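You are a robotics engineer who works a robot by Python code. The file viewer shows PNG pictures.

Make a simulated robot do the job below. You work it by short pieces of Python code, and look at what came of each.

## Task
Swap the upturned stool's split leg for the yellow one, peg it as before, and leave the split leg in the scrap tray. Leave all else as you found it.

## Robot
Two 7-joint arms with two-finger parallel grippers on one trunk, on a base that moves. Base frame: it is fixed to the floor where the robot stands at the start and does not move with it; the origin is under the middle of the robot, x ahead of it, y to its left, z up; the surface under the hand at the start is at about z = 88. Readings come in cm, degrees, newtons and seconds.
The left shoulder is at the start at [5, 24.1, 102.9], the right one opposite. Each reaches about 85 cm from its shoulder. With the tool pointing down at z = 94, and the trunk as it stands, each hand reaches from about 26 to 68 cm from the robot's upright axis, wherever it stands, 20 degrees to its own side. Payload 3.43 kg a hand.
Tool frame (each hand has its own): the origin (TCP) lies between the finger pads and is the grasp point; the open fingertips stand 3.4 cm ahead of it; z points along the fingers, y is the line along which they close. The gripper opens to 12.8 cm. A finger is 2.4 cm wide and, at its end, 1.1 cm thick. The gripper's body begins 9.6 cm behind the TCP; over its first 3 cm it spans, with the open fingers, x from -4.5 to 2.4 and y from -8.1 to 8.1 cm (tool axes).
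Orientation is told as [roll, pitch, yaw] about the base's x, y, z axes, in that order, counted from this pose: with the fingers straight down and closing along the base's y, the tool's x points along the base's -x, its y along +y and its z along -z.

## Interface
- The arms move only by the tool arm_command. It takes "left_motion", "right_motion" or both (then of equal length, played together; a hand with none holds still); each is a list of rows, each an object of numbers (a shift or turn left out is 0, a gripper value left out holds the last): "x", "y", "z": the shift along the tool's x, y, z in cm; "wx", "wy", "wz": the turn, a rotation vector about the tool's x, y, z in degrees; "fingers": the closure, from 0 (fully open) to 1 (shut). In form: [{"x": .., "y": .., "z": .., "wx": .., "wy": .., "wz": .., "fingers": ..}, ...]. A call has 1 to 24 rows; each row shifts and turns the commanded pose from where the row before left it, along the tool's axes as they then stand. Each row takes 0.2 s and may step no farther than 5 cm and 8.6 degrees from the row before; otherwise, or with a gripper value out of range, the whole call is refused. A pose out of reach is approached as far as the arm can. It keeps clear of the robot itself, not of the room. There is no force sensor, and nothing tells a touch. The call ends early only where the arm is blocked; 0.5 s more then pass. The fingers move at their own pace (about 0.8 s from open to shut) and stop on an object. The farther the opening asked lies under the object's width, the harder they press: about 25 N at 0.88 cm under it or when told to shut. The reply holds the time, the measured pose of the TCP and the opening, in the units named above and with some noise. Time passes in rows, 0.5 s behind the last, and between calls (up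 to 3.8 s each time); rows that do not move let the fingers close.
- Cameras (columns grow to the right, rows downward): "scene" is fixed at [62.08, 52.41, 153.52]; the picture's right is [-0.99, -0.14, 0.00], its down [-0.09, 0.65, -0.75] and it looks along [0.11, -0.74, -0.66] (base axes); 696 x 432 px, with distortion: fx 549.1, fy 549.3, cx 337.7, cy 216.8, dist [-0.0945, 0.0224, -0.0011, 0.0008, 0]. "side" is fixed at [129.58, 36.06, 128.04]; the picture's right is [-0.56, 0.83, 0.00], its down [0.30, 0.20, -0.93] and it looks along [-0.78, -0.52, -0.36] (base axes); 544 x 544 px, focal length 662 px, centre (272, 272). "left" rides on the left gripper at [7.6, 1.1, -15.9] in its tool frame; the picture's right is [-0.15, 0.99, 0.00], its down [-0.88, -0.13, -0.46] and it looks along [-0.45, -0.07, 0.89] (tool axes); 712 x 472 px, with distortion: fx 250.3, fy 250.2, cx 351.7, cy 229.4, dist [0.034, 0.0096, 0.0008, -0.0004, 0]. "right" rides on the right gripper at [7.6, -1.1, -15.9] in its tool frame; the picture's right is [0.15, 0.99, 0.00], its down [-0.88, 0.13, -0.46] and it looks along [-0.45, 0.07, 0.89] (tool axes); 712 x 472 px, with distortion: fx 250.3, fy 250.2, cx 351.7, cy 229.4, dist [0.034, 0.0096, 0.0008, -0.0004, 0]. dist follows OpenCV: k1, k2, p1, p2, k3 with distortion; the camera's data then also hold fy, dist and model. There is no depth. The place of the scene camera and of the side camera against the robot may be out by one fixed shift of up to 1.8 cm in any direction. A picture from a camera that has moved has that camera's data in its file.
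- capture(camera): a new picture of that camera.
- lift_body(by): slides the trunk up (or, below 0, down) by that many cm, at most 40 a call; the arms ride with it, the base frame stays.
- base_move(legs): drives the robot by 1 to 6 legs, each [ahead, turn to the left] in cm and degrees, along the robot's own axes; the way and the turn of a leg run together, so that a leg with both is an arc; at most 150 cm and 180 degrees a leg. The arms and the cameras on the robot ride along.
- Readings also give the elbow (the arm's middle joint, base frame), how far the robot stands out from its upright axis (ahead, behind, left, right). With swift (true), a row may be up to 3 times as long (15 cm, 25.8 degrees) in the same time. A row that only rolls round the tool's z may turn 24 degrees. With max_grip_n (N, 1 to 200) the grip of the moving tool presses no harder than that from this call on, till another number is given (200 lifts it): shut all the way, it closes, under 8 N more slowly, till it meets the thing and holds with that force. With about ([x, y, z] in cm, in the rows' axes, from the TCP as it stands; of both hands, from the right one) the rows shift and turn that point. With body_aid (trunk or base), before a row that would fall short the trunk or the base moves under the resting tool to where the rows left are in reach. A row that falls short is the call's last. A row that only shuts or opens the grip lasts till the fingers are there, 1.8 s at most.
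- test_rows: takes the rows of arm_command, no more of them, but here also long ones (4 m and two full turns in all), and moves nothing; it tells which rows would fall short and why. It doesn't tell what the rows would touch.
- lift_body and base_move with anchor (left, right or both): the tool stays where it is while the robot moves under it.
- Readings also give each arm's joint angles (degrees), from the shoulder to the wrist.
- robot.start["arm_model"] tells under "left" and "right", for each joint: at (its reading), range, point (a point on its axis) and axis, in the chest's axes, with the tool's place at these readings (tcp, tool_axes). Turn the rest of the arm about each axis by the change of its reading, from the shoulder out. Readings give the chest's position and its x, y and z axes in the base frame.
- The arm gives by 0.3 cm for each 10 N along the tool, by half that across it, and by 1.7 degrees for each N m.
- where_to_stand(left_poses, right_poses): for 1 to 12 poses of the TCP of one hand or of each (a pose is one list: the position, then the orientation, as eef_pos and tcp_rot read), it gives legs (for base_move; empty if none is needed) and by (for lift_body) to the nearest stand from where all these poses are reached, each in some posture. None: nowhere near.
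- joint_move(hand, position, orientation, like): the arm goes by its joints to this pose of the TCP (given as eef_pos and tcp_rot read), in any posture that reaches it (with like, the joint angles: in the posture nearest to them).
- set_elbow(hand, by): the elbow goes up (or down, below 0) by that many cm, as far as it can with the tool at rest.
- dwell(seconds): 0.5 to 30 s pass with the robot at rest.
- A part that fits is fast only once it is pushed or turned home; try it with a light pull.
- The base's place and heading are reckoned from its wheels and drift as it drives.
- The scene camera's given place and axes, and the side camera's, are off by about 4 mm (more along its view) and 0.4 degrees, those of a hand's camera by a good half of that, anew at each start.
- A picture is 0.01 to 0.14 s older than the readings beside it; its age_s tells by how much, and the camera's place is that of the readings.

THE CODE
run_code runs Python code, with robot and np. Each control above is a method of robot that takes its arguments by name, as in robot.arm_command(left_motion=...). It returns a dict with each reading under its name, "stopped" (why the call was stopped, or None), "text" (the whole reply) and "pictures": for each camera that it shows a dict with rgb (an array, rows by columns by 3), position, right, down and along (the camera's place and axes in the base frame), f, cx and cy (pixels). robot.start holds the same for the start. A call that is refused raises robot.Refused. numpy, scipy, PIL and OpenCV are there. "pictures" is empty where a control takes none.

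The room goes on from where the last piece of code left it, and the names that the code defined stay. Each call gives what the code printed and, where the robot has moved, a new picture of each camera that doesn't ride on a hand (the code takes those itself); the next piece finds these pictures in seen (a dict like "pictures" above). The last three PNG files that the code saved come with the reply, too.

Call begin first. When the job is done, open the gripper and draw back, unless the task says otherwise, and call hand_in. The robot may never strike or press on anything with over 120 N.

Request:
begin()

```text
The code runs in /workdir/runs/start0.
time_s: 0.0
left_eef_pos: [48.52, 14.45, 111.0]
left_tcp_rot: [0.0, 0.0, 0.1]
left_grip_width: 12.78
left_joint angles: [127.4, 19.5, -92.6, 60.5, 117.4, -115.2, 46.5]
left_elbow: [28.77, 32.41, 121.11]
right_eef_pos: [50.16, -12.57, 106.27]
right_tcp_rot: [0.0, 0.0, 0.2]
right_grip_width: 12.8
right_joint angles: [116.8, 18.8, -82.2, 63.9, 107.2, -115.2, 50.8]
right_elbow: [31.43, -31.72, 116.4]
trunk travel left (down, up): [-20.0, 20.1]
robot x, y, heading: [-0.28, 0.06, 0.0]
stands out: [54.9, 28.0, 39.0, 38.9]
chest position: [-0.08, 0.01, 102.94]
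chest axes: [[1.0, 0.0, 0.0], [0.0, 1.0, 0.0], [0.0, 0.0, 1.0]]
at 0 s; pictures: scene, side
```

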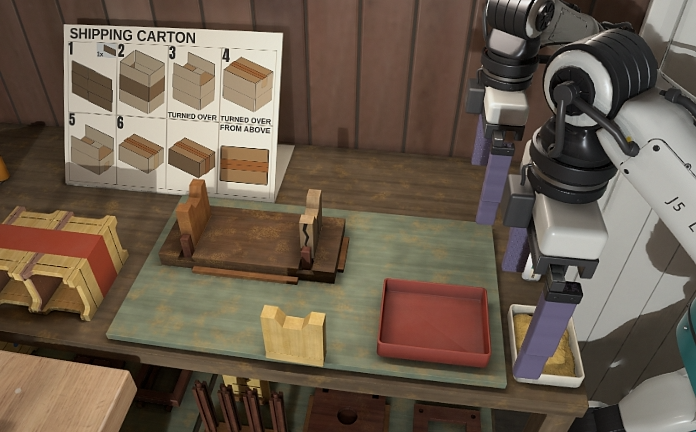

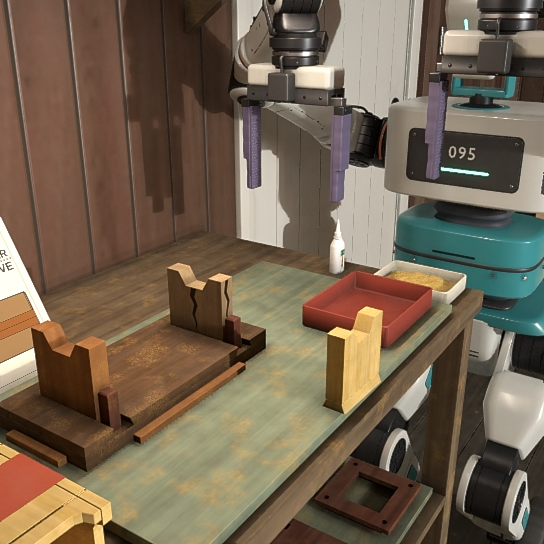

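```python
from PIL import Image
import cv2, json
print(robot.start.keys())
print(robot.start['text'] if 'text' in robot.start else '')
def save(p,name,scale=1,crop=None):
    im=Image.fromarray(np.asarray(p['rgb']).astype(np.uint8))
    if crop: im=im.crop(crop)
    if scale!=1: im=im.resize((int(im.width*scale),int(im.height*scale)),Image.LANCZOS)
    im.save(name)
r=robot.capture(camera='left'); print(r['text']); L=r['pictures']['left']
r=robot.capture(camera='right'); R=r['pictures']['right']
print({k:v for k,v in L.items() if k!='rgb'})
S0=robot.start['pictures']
print({k:v for k,v in S0['scene'].items() if k!='rgb'})
save(L,'L.png',1.5);save(R,'R.png',1.5)
save(S0['scene'],'s.png',4,(140,160,380,380))
```

```text
dict_keys(['stopped', 'text', 'time_s', 'left_eef_pos', 'left_tcp_rot', 'left_grip_width', 'left_joint angles', 'left_elbow', 'right_eef_pos', 'right_tcp_rot', 'right_grip_width', 'right_joint angles', 'right_elbow', 'trunk travel left (down, up)', 'robot x, y, heading', 'stands out', 'chest position', 'chest axes', 'pictures', 'arm_model'])
time_s: 0.0
left_eef_pos: [48.52, 14.45, 111.0]
left_tcp_rot: [0.0, 0.0, 0.1]
left_grip_width: 12.78
left_joint angles: [127.4, 19.5, -92.6, 60.5, 117.4, -115.2, 46.5]
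left_elbow: [28.77, 32.41, 121.11]
right_eef_pos: [50.16, -12.57, 106.27]
right_tcp_rot: [0.0, 0.0, 0.2]
right_grip_width: 12.8
right_joint angles: [116.8, 18.8, -82.2, 63.9, 107.2, -115.2, 50.8]
right_elbow: [31.43, -31.72, 116.4]
trunk travel left (down, up): [-20.0, 20.1]
robot x, y, heading: [-0.28, 0.06, 0.0]
stands out: [54.9, 28.0, 39.0, 38.9]
chest position: [-0.08, 0.01, 102.94]
chest axes: [[1.0, 0.0, 0.0], [0.0, 1.0, 0.0], [0.0, 0.0, 1.0]]
taken
{'position': array([ 40.93,  15.46, 126.84]), 'right': array([ 0.1439,  0.9896, -0.001 ]), 'down': array([ 0.8805, -0.1276,  0.4566]), 'along': array([ 0.4517, -0.0665, -0.8897]), 'f': 250.3, 'cx': 351.7, 'cy': 229.4, 'fy': 250.2, 'dist': array([ 0.034 ,  0.0096,  0.0008, -0.0004,  0.    ]), 'model': 'radial', 'age_s': 0.098}
{'position': array([ 62.08,  52.41, 153.52]), 'right': array([-0.9902, -0.1398,  0.    ]), 'down': array([-0.0922,  0.6529, -0.7518]), 'along': array([ 0.1051, -0.7444, -0.6594]), 'f': 549.1, 'cx': 337.7, 'cy': 216.8, 'fy': 549.3, 'dist': array([-0.0945,  0.0224, -0.0011,  0.0008,  0.    ]), 'model': 'radial', 'age_s': 0.101}
at 0 s; pictures: L.png, R.png, s.png
```

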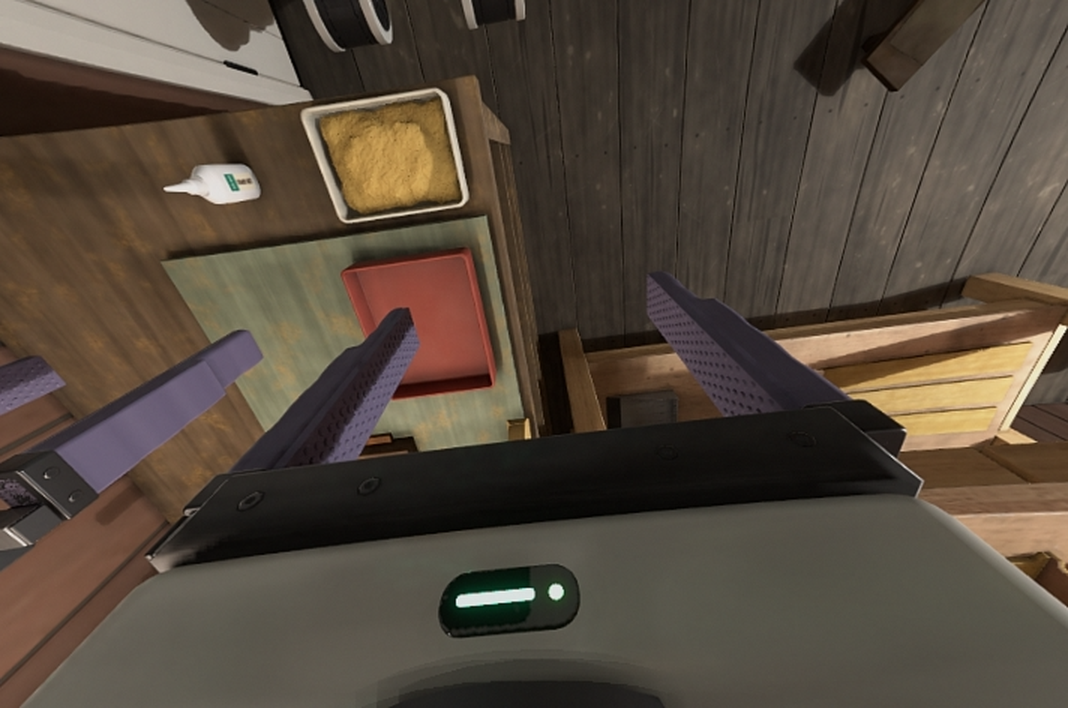

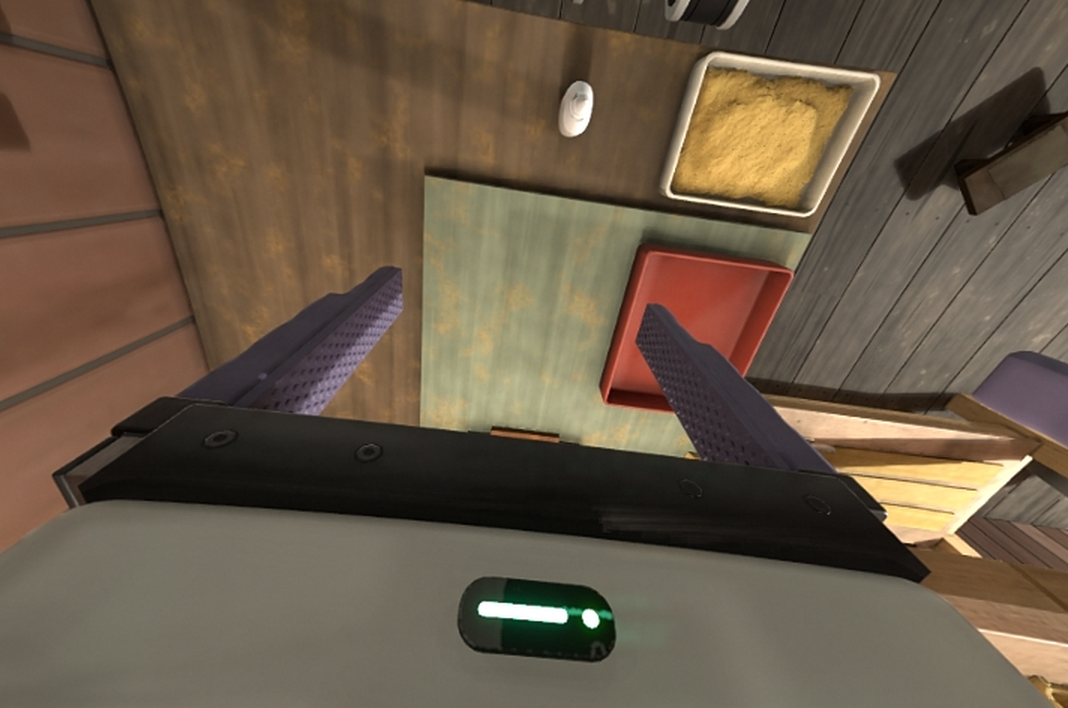

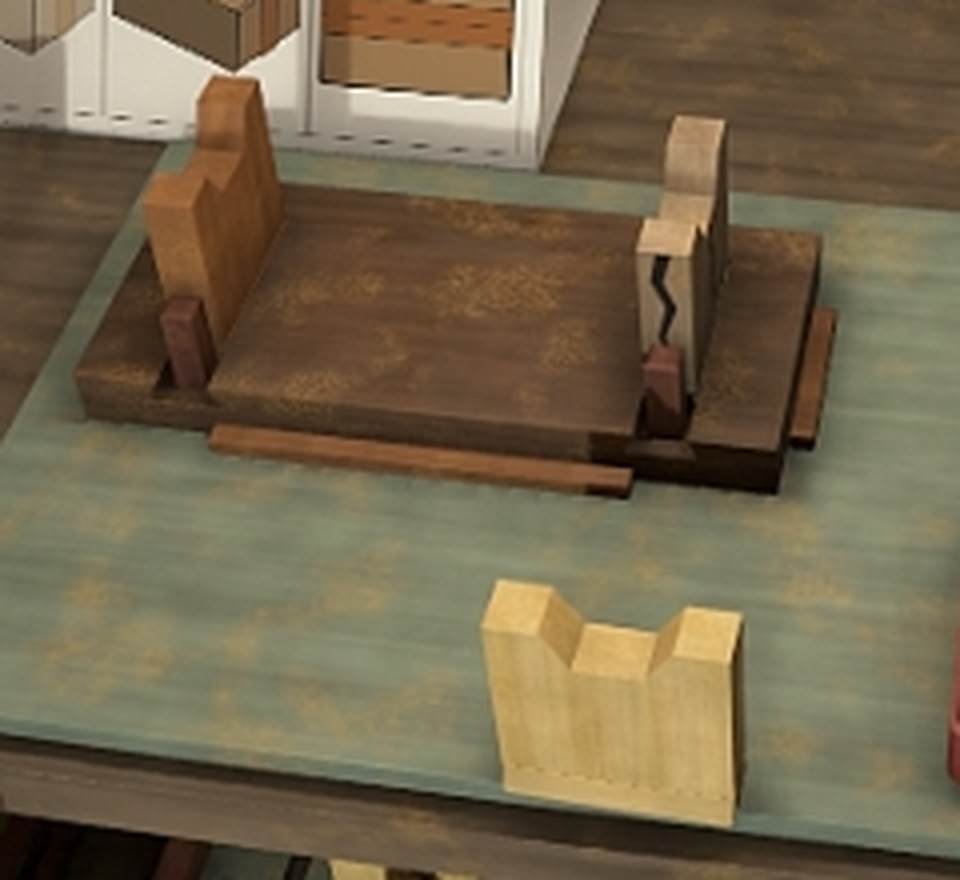

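```python
save(S0['side'],'a.png',5,(140,240,300,400))
save(S0['side'],'b.png',5,(0,300,190,490))
save(S0['side'],'c.png',6,(290,260,440,430))
def ray(p,u,v):
    f=p['f'];fy=p.get('fy',f)
    K=np.array([[f,0,p['cx']],[0,fy,p['cy']],[0,0,1.]])
    d=np.array(p['dist'],float) if 'dist' in p and p['dist'] is not None else np.zeros(5)
    n=cv2.undistortPointsIter(np.array([[[u,v]]],float),K,d,None,None,(3,50,1e-9))[0,0]
    w=n[0]*np.array(p['right'])+n[1]*np.array(p['down'])+np.array(p['along'])
    return np.array(p['position'],float),w/np.linalg.norm(w)
def proj(p,X):
    X=np.atleast_2d(np.array(X,float))-np.array(p['position'])
    c=np.stack([X@p['right'],X@p['down'],X@p['along']],1)
    f=p['f'];fy=p.get('fy',f)
    K=np.array([[f,0,p['cx']],[0,fy,p['cy']],[0,0,1.]])
    d=np.array(p['dist'],float) if 'dist' in p and p['dist'] is not None else np.zeros(5)
    return cv2.projectPoints(c,np.zeros(3),np.zeros(3),K,d)[0][:,0]
def atz(p,u,v,z):
    o,w=ray(p,u,v);return o+w*(z-o[2])/w[2]
def tri(*obs):
    A=np.zeros((3,3));b=np.zeros(3);rs=[]
    for p,u,v in obs:
        o,w=ray(p,u,v);M=np.eye(3)-np.outer(w,w);A+=M;b+=M@o;rs.append((o,M))
    X=np.linalg.solve(A,b)
    return X.round(2),[round(float(np.linalg.norm(M@(X-o))),2) for o,M in rs]
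sc=S0['scene'];sd=S0['side']
print(sd.keys())
print(json.dumps(robot.start['arm_model'],default=lambda o:o.tolist()))
```

```text
dict_keys(['position', 'right', 'down', 'along', 'f', 'cx', 'cy', 'age_s', 'rgb'])
{"left": {"at": [127.39, 19.46, -92.64, 60.52, 117.43, -115.17, 46.54], "range": [[-66.0, 170.0], [-23.0, 147.0], [-147.0, 147.0], [2.0, 144.0], [-164.0, 164.0], [-115.0, 115.0], [-172.0, 172.0]], "point": [[5.0, 17.67, 0.0], [5.0, 24.11, 0.0], [11.97, 27.21, 5.32], [28.81, 32.56, 18.08], [35.81, 27.77, 23.0], [48.52, 14.38, 31.68], [48.53, 14.38, 26.18]], "axis": [[0.0, -1.0, 0.0], [-0.6072, 0.0, 0.7946], [-0.7492, -0.3331, -0.5725], [0.5943, 0.0435, -0.803], [-0.6232, 0.656, -0.4257], [-0.7249, -0.6888, -0.0002], [-0.0005, 0.0002, 1.0]], "slides": [false, false, false, false, false, false, false], "tcp": [48.53, 14.38, 8.08], "tool_axes": [[-1.0, -0.0013, -0.0005], [-0.0013, 1.0, -0.0002], [0.0005, -0.0002, -1.0]]}, "right": {"at": [116.81, 18.78, -82.24, 63.92, 107.18, -115.16, 50.77], "range": [[-66.0, 170.0], [-23.0, 147.0], [-147.0, 147.0], [2.0, 144.0], [-164.0, 164.0], [-115.0, 115.0], [-172.0, 172.0]], "point": [[5.0, -17.68, 0.0], [5.0, -24.12, 0.0], [12.86, -27.11, 3.97], [31.64, -32.22, 13.77], [38.46, -26.89, 18.38], [50.13, -12.58, 27.06], [50.13, -12.58, 21.56]], "axis": [[0.0, -1.0, 0.0], [0.4511, 0.0, -0.8925], [0.845, -0.3219, 0.4271], [-0.4857, -0.1278, 0.8647], [0.5724, 0.7012, 0.4252], [0.7747, -0.6324, 0.0], [0.0, 0.0, -1.0]], "slides": [false, false, false, false, false, false, false], "tcp": [50.13, -12.59, 3.46], "tool_axes": [[-1.0, 0.0, 0.0], [0.0, 1.0, 0.0], [0.0, 0.0, -1.0]]}}
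at 0 s; pictures: a.png, b.png, c.png
```

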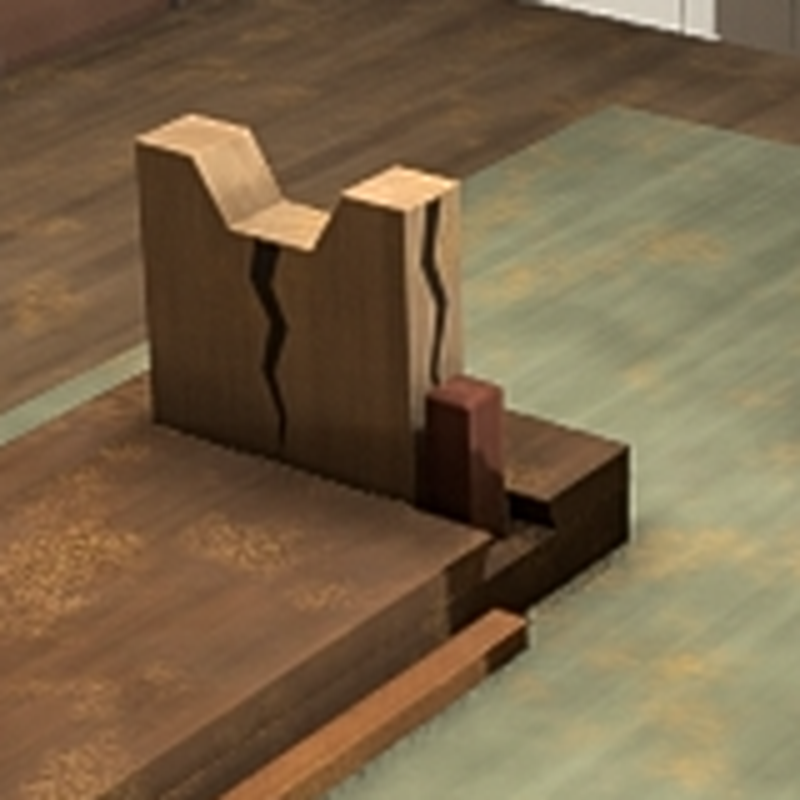

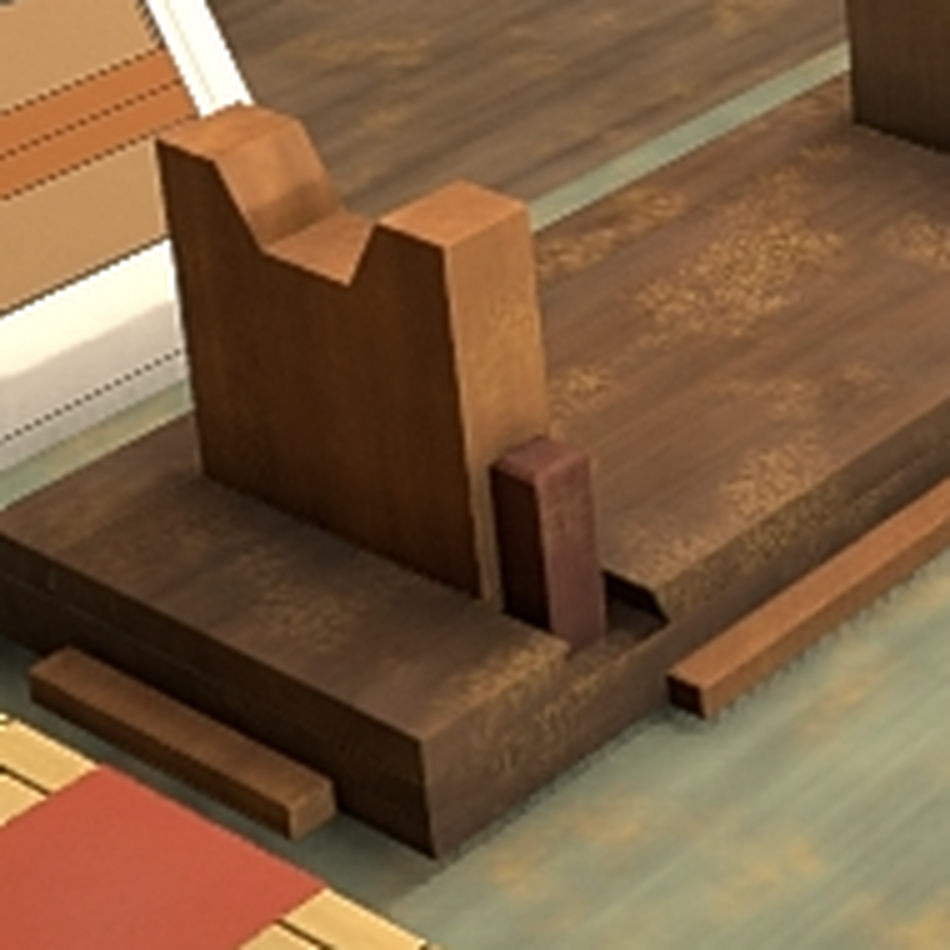

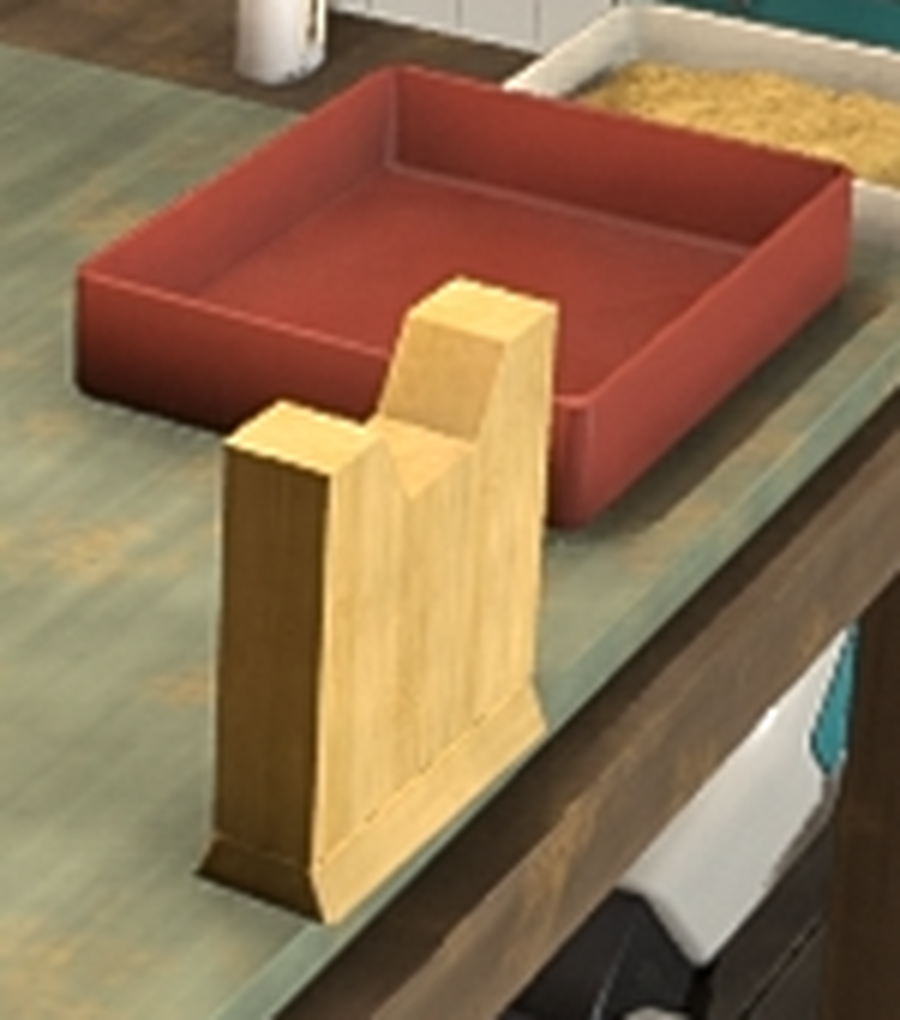

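```python
def Z(p,x,y,ox,oy,s): return (p,ox+x/s-.5,oy+y/s-.5)
s_=lambda x,y:Z(sc,x,y,140,160,4)
a_=lambda x,y:Z(sd,x,y,140,240,5)
b_=lambda x,y:Z(sd,x,y,0,300,5)
c_=lambda x,y:Z(sd,x,y,290,260,6)
for n,o in dict(
 leg_pp=(s_(637,250),a_(405,211)),leg_mp=(s_(692,254),a_(460,180)),
 leg_pm=(s_(675,116),a_(136,140)),leg_mm=(s_(726,119),a_(193,114)),
 peg=(s_(665,358),a_(465,391)),
 seat_mp=(s_(782,451),a_(630,446)),seat_mp_b=(s_(778,492),a_(629,540)),
 seat_pp=(s_(76,376),b_(420,740)),seat_pp_b=(s_(85,415),b_(437,858)),
 leg2_pp=(s_(145,205),b_(445,248)),leg2_mp=(s_(195,208),b_(527,205)),
 peg2=(s_(183,308),b_(543,460)),
 y_pp=(s_(482,627),c_(329,476)),y_pm=(s_(498,579),c_(225,443)),y_mp=(s_(739,661),c_(556,304)),y_mm=(s_(743,613),c_(460,278)),
 y_bpp=(s_(503,792),c_(328,924)),y_bmp=(s_(735,825),c_(547,729)),
 ).items(): print(n,*tri(*o))
```

```text
leg_pp [ 76.13  -6.25 100.33] [0.37, 0.37]
leg_mp [ 74.09  -6.25 100.4 ] [0.38, 0.38]
leg_pm [ 76.18 -14.17 100.36] [0.37, 0.37]
leg_mm [ 74.15 -14.2  100.39] [0.35, 0.35]
peg [75.11 -5.45 95.74] [0.39, 0.39]
seat_mp [70.46 -4.06 92.84] [0.4, 0.4]
seat_mp_b [70.62 -4.04 90.44] [0.34, 0.34]
seat_pp [98.64 -3.97 92.88] [0.4, 0.4]
seat_pp_b [98.73 -3.86 90.6 ] [0.29, 0.29]
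leg2_pp [ 95.11  -6.24 100.25] [0.38, 0.38]
leg2_mp [ 93.13  -6.3  100.26] [0.36, 0.36]
peg2 [94.14 -5.41 95.75] [0.34, 0.34]
y_pp [77.94 10.27 98.71] [0.37, 0.37]
y_pm [77.9   8.32 98.75] [0.36, 0.36]
y_mp [69.68 10.41 98.68] [0.36, 0.36]
y_mm [69.84  8.6  98.79] [0.36, 0.36]
y_bpp [77.92 10.67 90.36] [0.44, 0.44]
y_bmp [69.87 10.88 90.31] [0.37, 0.37]
at 0 s; pictures: none, as the robot has not moved
```

```python
l_=lambda x,y:Z(L,x,y,0,0,1.5)
r_=lambda x,y:Z(R,x,y,0,0,1.5)
print('table corner',tri(l_(476,76),r_(895,72)), tri((sc,588,406),(sd,483,291)))
print('mat corner -y',tri(l_(163,261),r_(425,175)), tri((sc,493,224),(sd,263,261)))
print('mat corner +y',tri(l_(486,215),r_(809,233)))
print('tray',tri(l_(470,249),r_(793,270)),tri(l_(343,270),r_(642,244)))
print('tray fixed',tri((sc,488,289),c_(398,68)),tri((sc,490,353),c_(850,168)),tri((sc,379,342),c_(578,402)),tri((sc,385,279),c_(78,272)))
print('glue',tri(l_(165,188),r_(580,98)))
print('wheel', tri(l_(500,25),r_(710,25)))
for h in ['left','right']:
    for poses in [[[75,-5.4,95,0,0,0]],[[75,-5.4,95,0,0,90],[75,-10,97,0,0,90],[74,9.4,96,0,0,0],[56,4,98,0,0,90]],[[75,-5.4,95,0,0,-90],[75,-10,97,0,0,-90],[74,9.4,96,0,0,0],[56,4,98,0,0,-90]]]:
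        print(h,robot.where_to_stand(**{h+'_poses':poses})['text'])
save(sd,'a.png',2)
save(sc,'b.png',2)
```

```text
table corner (array([34.56, 11.8 , 87.52]), [0.28, 0.28]) (array([34.56, 11.52, 88.84]), [0.46, 0.46])
mat corner -y (array([ 45.66, -21.7 ,  88.81]), [0.17, 0.17]) (array([ 45.17, -21.79,  90.08]), [0.46, 0.46])
mat corner +y (array([45.56, 10.62, 88.94]), [0.15, 0.15])
tray (array([48.11,  8.89, 91.54]), [0.02, 0.02]) (array([48.15, -3.63, 91.16]), [0.33, 0.33])
tray fixed (array([47.68, -3.61, 93.07]), [0.42, 0.42]) (array([48.12,  8.02, 93.33]), [0.36, 0.36]) (array([62.76,  8.07, 93.3 ]), [0.42, 0.42]) (array([62.87, -3.45, 93.25]), [0.47, 0.47])
glue (array([ 39.73, -11.2 ,  96.22]), [0.21, 0.21])
wheel (array([21.06, 13.2 , 41.24]), [0.3, 0.3])
left legs: [[0.0, -45.0], [10.61, 0.0], [0.0, -15.0]]
by: 0.0
left legs: [[0.0, -45.0], [10.61, 0.0], [0.0, -15.0]]
by: 0.0
left legs: [[0.0, -45.0], [10.61, 0.0], [0.0, -15.0]]
by: 0.0
right legs: [[0.0, -45.0], [10.61, 0.0], [0.0, 105.0]]
by: 0.0
right legs: [[0.0, 50.2], [58.58, 0.0], [0.0, -50.2]]
by: 0.0
right legs: [[0.0, 50.2], [58.58, 0.0], [0.0, -50.2]]
by: 0.0
at 0 s; pictures: scene, side, a.png, b.png
```

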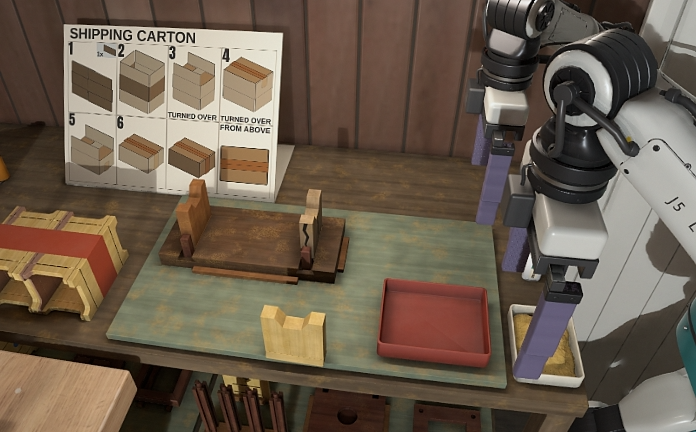

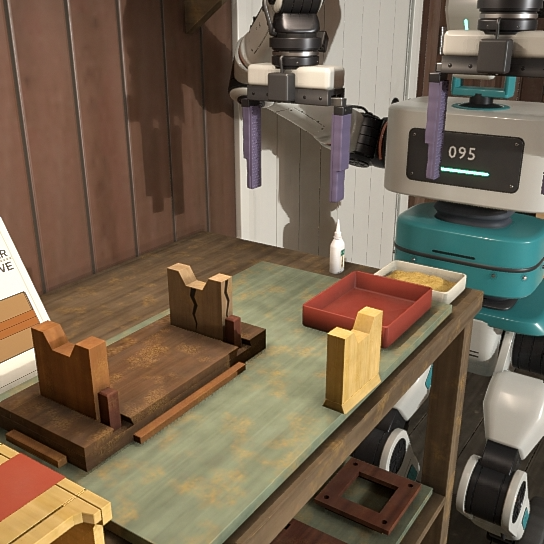

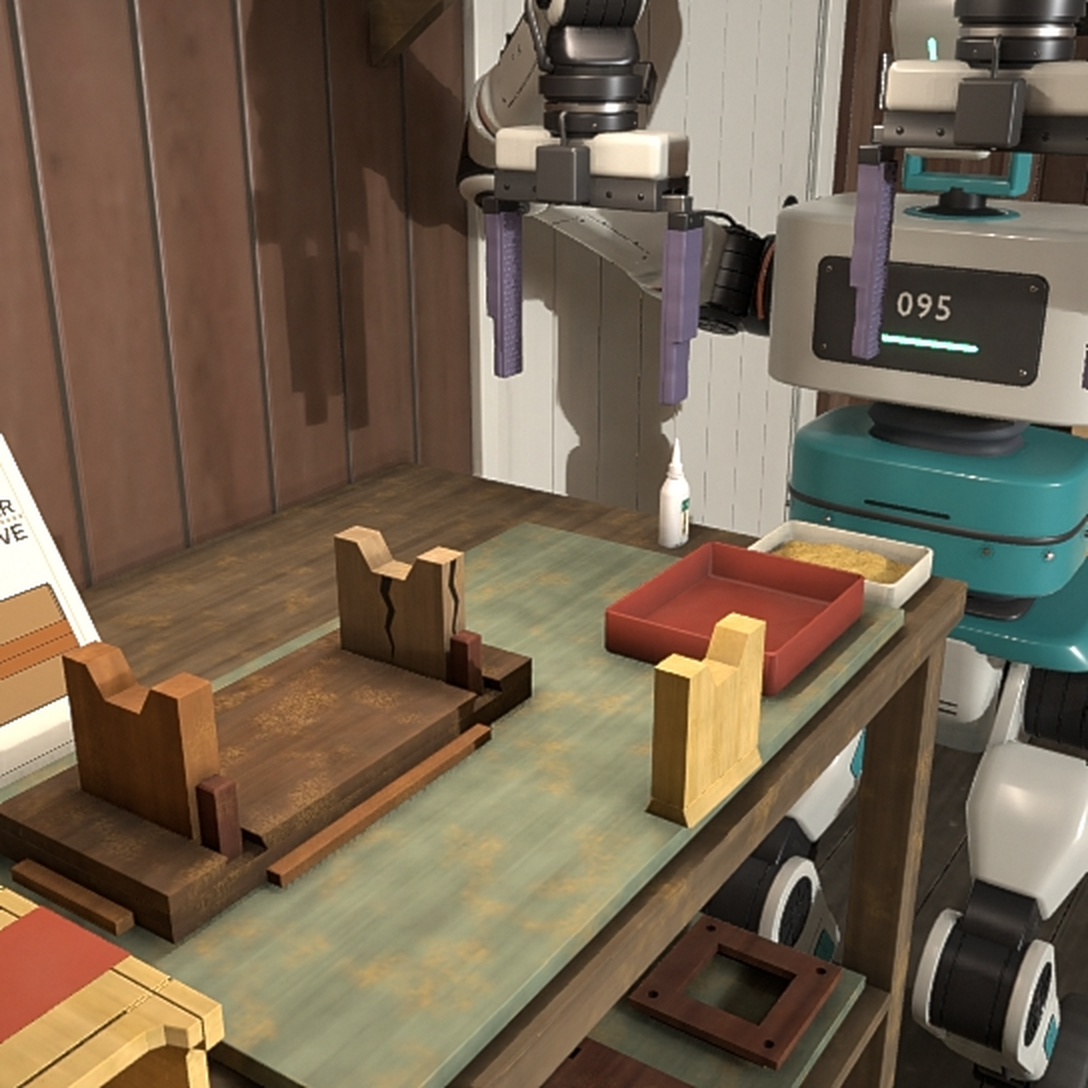

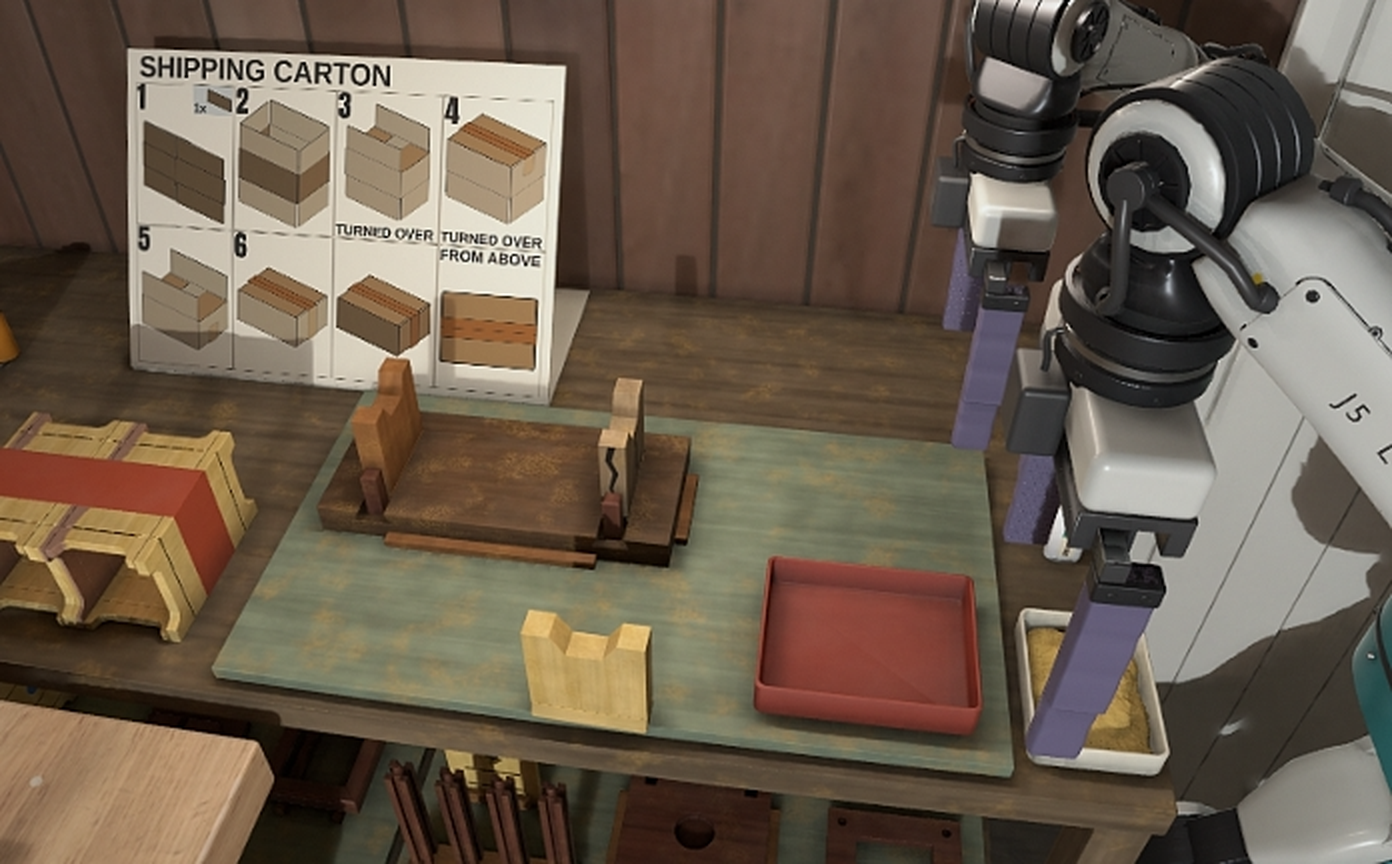

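```python
from scipy.spatial.transform import Rotation as Rot
R0=np.diag([-1.,1,-1])
def RM(rpy): return Rot.from_euler('xyz',rpy,degrees=True).as_matrix()@R0
def RPY(M): return Rot.from_matrix(M@R0).as_euler('xyz',degrees=True)
state={'r':robot.start}
def upd(r):
    if 'left_eef_pos' in r: state['r']=r
    return r
def pose(h):
    r=state['r'];return np.array(r[h+'_eef_pos'],float),RM(r[h+'_tcp_rot'])
def mkrows(p0,M0,p1,M1,step=3.,astep=7.,fingers=None):
    rv=Rot.from_matrix(M0.T@M1).as_rotvec()
    n=int(max(1,np.ceil(np.linalg.norm(p1-p0)/step),np.ceil(np.degrees(np.linalg.norm(rv))/astep)))
    rows=[];M=M0.copy();d=(p1-p0)/n;w=np.degrees(rv)/n
    for i in range(n):
        t=M.T@d
        row=dict(x=float(t[0]),y=float(t[1]),z=float(t[2]),wx=float(w[0]),wy=float(w[1]),wz=float(w[2]))
        if fingers is not None: row['fingers']=fingers
        rows.append(row);M=M@Rot.from_rotvec(rv/n).as_matrix()
    return rows
def show(h=None):
    r=state['r']
    for k in ([h] if h else ['left','right']):
        print(k,r[k+'_eef_pos'],r[k+'_tcp_rot'],'grip',r[k+'_grip_width'],'J',r[k+'_joint angles'],'el',r[k+'_elbow'])
    if r['stopped']: print('STOPPED',r['stopped'])
def go(h,p=None,rpy=None,step=3.,astep=7.,fingers=None,quiet=False,**kw):
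    p0,M0=pose(h)
    p1=p0 if p is None else np.array(p,float)
    M1=M0 if rpy is None else (RM(rpy) if np.ndim(rpy)==1 else rpy)
    rows=mkrows(p0,M0,p1,M1,step,astep,fingers)
    for i in range(0,len(rows),24):
        r=upd(robot.arm_command(**{h+'_motion':rows[i:i+24]},**kw))
        if r['stopped']: break
    if not quiet: show(h)
    return r
def cap(c): return robot.capture(camera=c)['pictures'][c]
print('floor leg',tri(l_(885,85),r_(970,210)))
print('bench2 corner',tri((sc,130,372),(sc,130,372.1)) if 0 else [atz(sc,130,372,z).round(1) for z in (70,80,90)])
r=go('left',[42,38,114],[0,0,0]);print(r['text'])
L1=cap('left');save(L1,'a.png',1.5)
r=go('left',[46,42,116],[0,-35,0]);print(r['text'])
L2=cap('left');save(L2,'b.png',1.5)
```

```text
floor leg (array([ 41.39, 100.47,  15.47]), [0.2, 0.2])
bench2 corner [array([106.1,   4.6,  70. ]), array([100.8,  10.4,  80. ]), array([95.5, 16.1, 90. ])]
left [42.15, 37.99, 113.9] [-0.4, -0.2, 0.0] grip 12.78 J [154.2, 44.1, -128.9, 68.8, 125.9, -115.6, 17.5] el [16.39, 44.31, 123.32]
time_s: 2.3
left_eef_pos: [42.15, 37.99, 113.9]
left_tcp_rot: [-0.4, -0.2, 0.0]
left_grip_width: 12.78
left_joint angles: [154.2, 44.1, -128.9, 68.8, 125.9, -115.6, 17.5]
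left_elbow: [16.39, 44.31, 123.32]
right_eef_pos: [50.18, -12.58, 106.26]
right_tcp_rot: [0.0, 0.0, 0.2]
right_grip_width: 12.8
right_joint angles: [116.8, 18.8, -82.2, 64.0, 107.2, -115.1, 50.8]
right_elbow: [31.53, -32.32, 116.58]
left joints allow a turn about the tool's z of: [190.0, -160.0]
trunk travel left (down, up): [-20.0, 20.1]
robot x, y, heading: [-0.28, 0.06, 0.0]
stands out: [54.9, 28.0, 51.6, 39.0]
chest position: [-0.07, -0.0, 102.97]
chest axes: [[1.0, 0.0, -0.0002], [0.0, 1.0, 0.0001], [0.0002, -0.0001, 1.0]]
left [46.02, 41.93, 116.07] [0.3, -35.0, 0.0] grip 12.78 J [156.0, 65.1, -111.8, 89.3, 102.3, -96.9, 22.4] el [11.93, 51.47, 115.79]
time_s: 3.8
left_eef_pos: [46.02, 41.93, 116.07]
left_tcp_rot: [0.3, -35.0, 0.0]
left_grip_width: 12.78
left_joint angles: [156.0, 65.1, -111.8, 89.3, 102.3, -96.9, 22.4]
left_elbow: [11.93, 51.47, 115.79]
right_eef_pos: [50.15, -12.56, 106.28]
right_tcp_rot: [0.0, 0.0, 0.2]
right_grip_width: 12.8
right_joint angles: [116.8, 18.8, -82.2, 63.9, 107.2, -115.2, 50.8]
right_elbow: [31.56, -32.37, 116.64]
left joints allow a turn about the tool's z of: [190.0, -150.0]
trunk travel left (down, up): [-20.0, 20.1]
robot x, y, heading: [-0.28, 0.06, 0.0]
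stands out: [54.9, 28.0, 57.8, 38.9]
chest position: [-0.09, 0.01, 102.94]
chest axes: [[1.0, 0.0, 0.0001], [0.0, 1.0, 0.0], [-0.0001, 0.0, 1.0]]
at 4 s; pictures: scene, side, a.png, b.png
```

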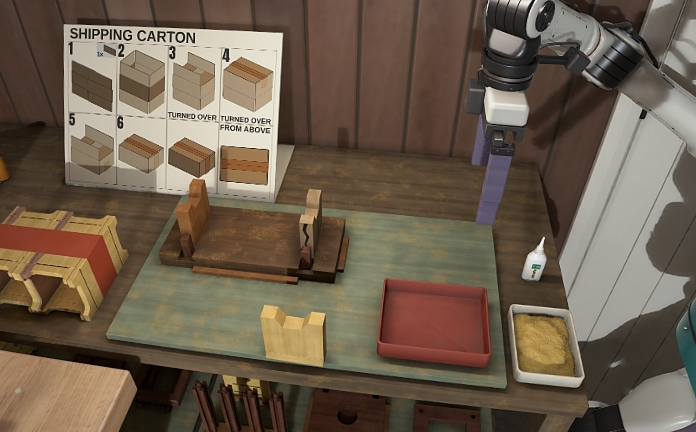

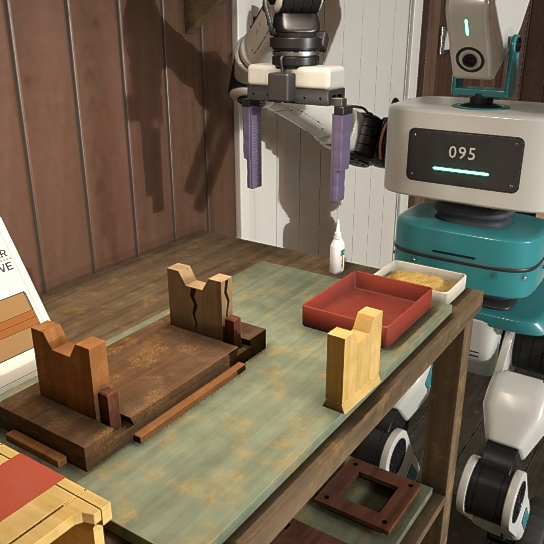

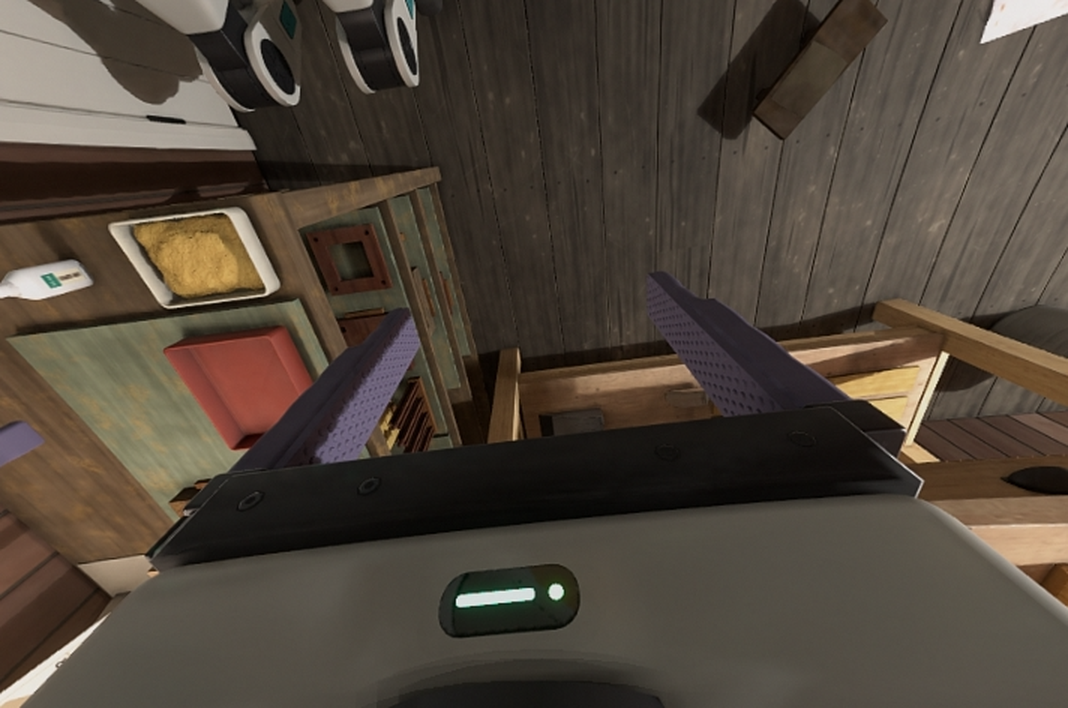

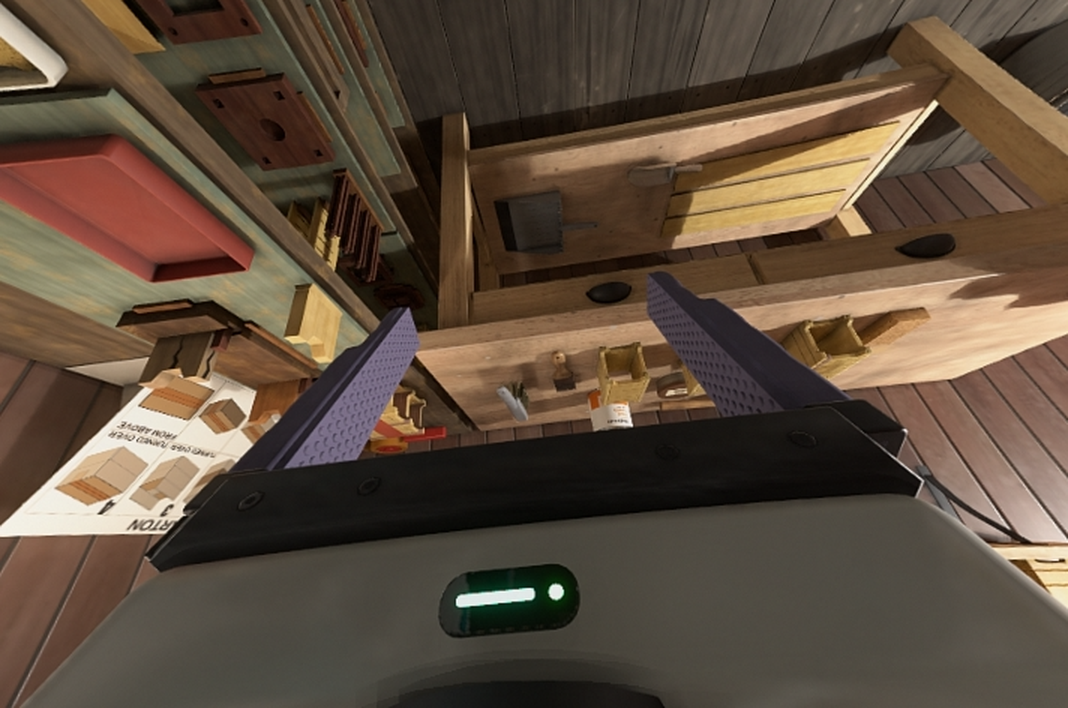

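```python
def warp(p,z,x0,x1,y0,y1,res,grid=10):
    # picture: up=+x, left=+y
    xs=np.arange(x1,x0,-res);ys=np.arange(y1,y0,-res)
    X,Y=np.meshgrid(xs,ys,indexing='ij')
    P=np.stack([X.ravel(),Y.ravel(),np.full(X.size,z)],1)
    c=(P-p['position']);dep=c@p['along'];xn=c@p['right']/dep;yn=c@p['down']/dep
    d=p.get('dist',np.zeros(5));r2=xn**2+yn**2;k=1+d[0]*r2+d[1]*r2**2
    xd=xn*k+2*d[2]*xn*yn+d[3]*(r2+2*xn**2);yd=yn*k+d[2]*(r2+2*yn**2)+2*d[3]*xn*yn
    u=(xd*p['f']+p['cx']);v=(yd*p.get('fy',p['f'])+p['cy']);u[dep<=0]=-99
    im=cv2.remap(np.ascontiguousarray(p['rgb']).astype(np.uint8),u.reshape(X.shape).astype(np.float32),v.reshape(X.shape).astype(np.float32),cv2.INTER_CUBIC)
    if grid:
        ov=im.copy()
        for gx in np.arange(np.ceil(x0/grid)*grid,x1,grid):
            rr=int(round((x1-gx)/res));cv2.line(ov,(0,rr),(im.shape[1],rr),(0,255,255),1)
        for gy in np.arange(np.ceil(y0/grid)*grid,y1,grid):
            cc=int(round((y1-gy)/res));cv2.line(ov,(cc,0),(cc,im.shape[0]),(0,255,255),1)
        im=cv2.addWeighted(ov,.25,im,.75,0)
        for gx in np.arange(np.ceil(x0/grid)*grid,x1,grid):
            rr=int(round((x1-gx)/res));cv2.putText(im,'%g'%gx,(2,rr-2),0,.4,(255,255,0),1)
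        for gy in np.arange(np.ceil(y0/grid)*grid,y1,grid):
            cc=int(round((y1-gy)/res));cv2.putText(im,'%g'%gy,(cc+2,12),0,.4,(255,255,0),1)
    return im
Image.fromarray(warp(L1,0,-30,130,-40,170,.2)).save('a.png')
print(tri((sc,130,372),Z(L2,415,352,0,0,1.5)))
r=go('left',[30,48,114],[30,10,0])
L3=cap('left');save(L3,'b.png',1.5)
Image.fromarray(warp(L3,0,-70,110,-40,170,.2)).save('c.png')
```

```text
(array([97.01, 14.58, 87.15]), [0.12, 0.12])
left [37.72, 45.04, 115.03] [16.4, -11.2, -3.2] grip 12.78 J [169.3, 55.8, -131.2, 88.2, 106.8, -115.4, 15.6] el [9.58, 48.86, 120.84]
at 5 s; pictures: scene, side, a.png, b.png, c.png
```

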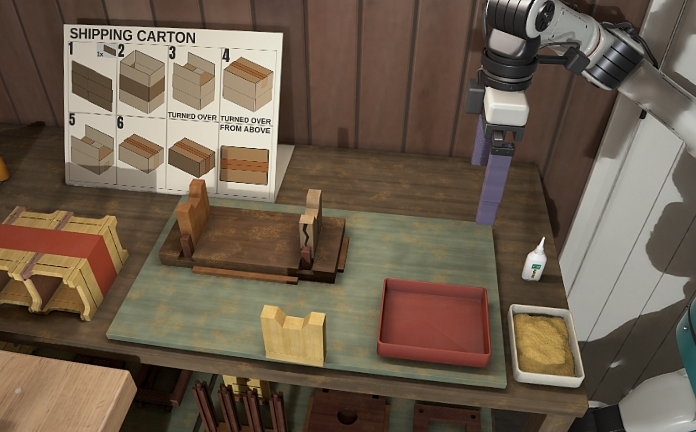

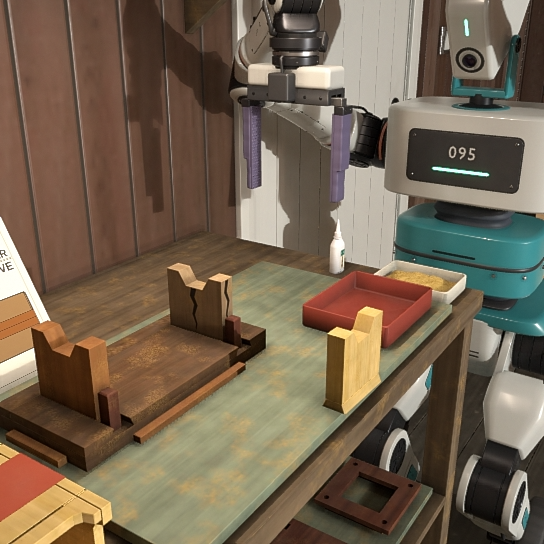

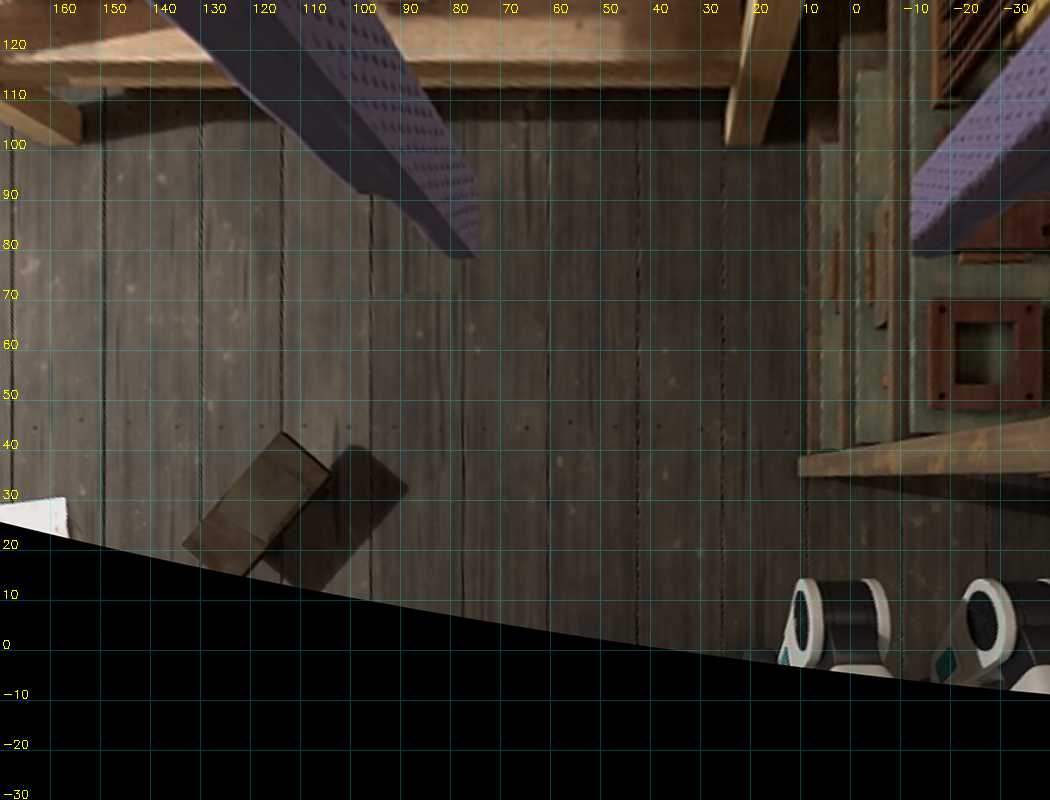

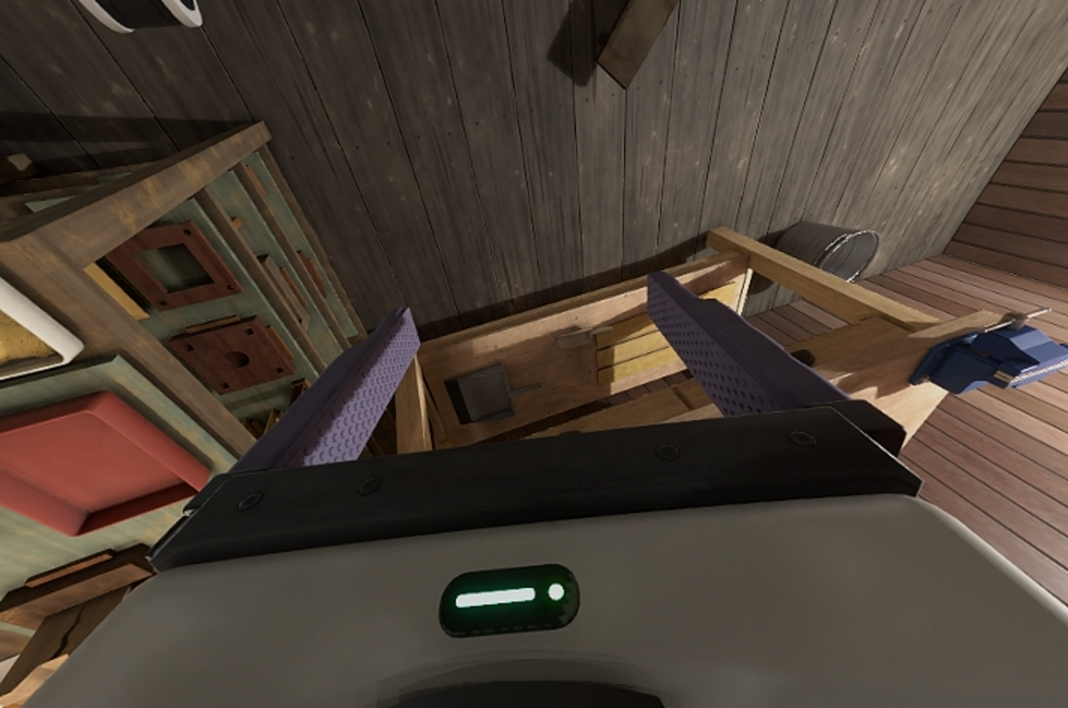

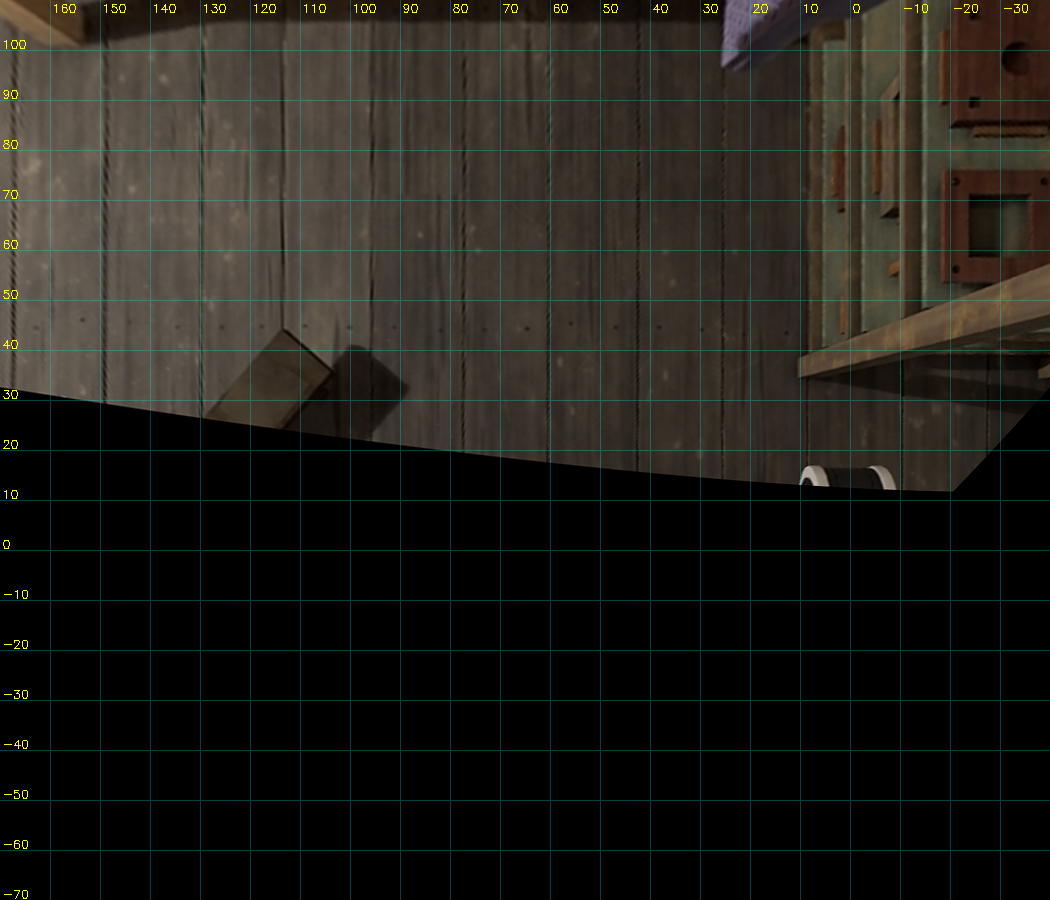

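```python
print('wall',atz(sd,207,232,89.3),atz(sd,45,292,89.3),atz(sc,537,163,89.3))
r=go('left',[46,20,112],[0,0,0])
r=upd(robot.base_move(legs=[[0,35]]));print(r['text'])
```

```text
wall [ 35.37345029 -41.93759445  89.3       ] [ 72.12610295 -43.44198009  89.3       ] [ 34.68094322 -42.04963367  89.3       ]
left [45.8, 20.21, 111.82] [0.2, 0.3, -0.1] grip 12.78 J [143.5, 26.1, -117.4, 69.1, 133.5, -107.4, 37.8] el [22.34, 36.24, 125.17]
time_s: 9.6
left_eef_pos: [25.98, 42.8, 112.0]
left_tcp_rot: [0.1, 0.0, 35.0]
left_grip_width: 12.78
left_joint angles: [143.5, 26.4, -117.2, 69.3, 133.4, -107.3, 37.8]
left_elbow: [-2.27, 42.71, 125.28]
right_eef_pos: [48.26, 18.5, 106.28]
right_tcp_rot: [0.1, 0.1, 35.1]
right_grip_width: 12.8
right_joint angles: [116.8, 18.8, -82.2, 64.0, 107.1, -115.3, 50.8]
right_elbow: [44.32, -8.39, 116.37]
trunk travel left (down, up): [-19.9, 20.2]
robot x, y, heading: [0.06, 0.34, 35.4]
stands out: [54.9, 28.0, 43.7, 39.0]
chest position: [0.06, -0.03, 102.8]
chest axes: [[0.8186, 0.5743, 0.0], [-0.5743, 0.8186, 0.0002], [0.0001, -0.0002, 1.0]]
at 10 s; pictures: scene, side
```

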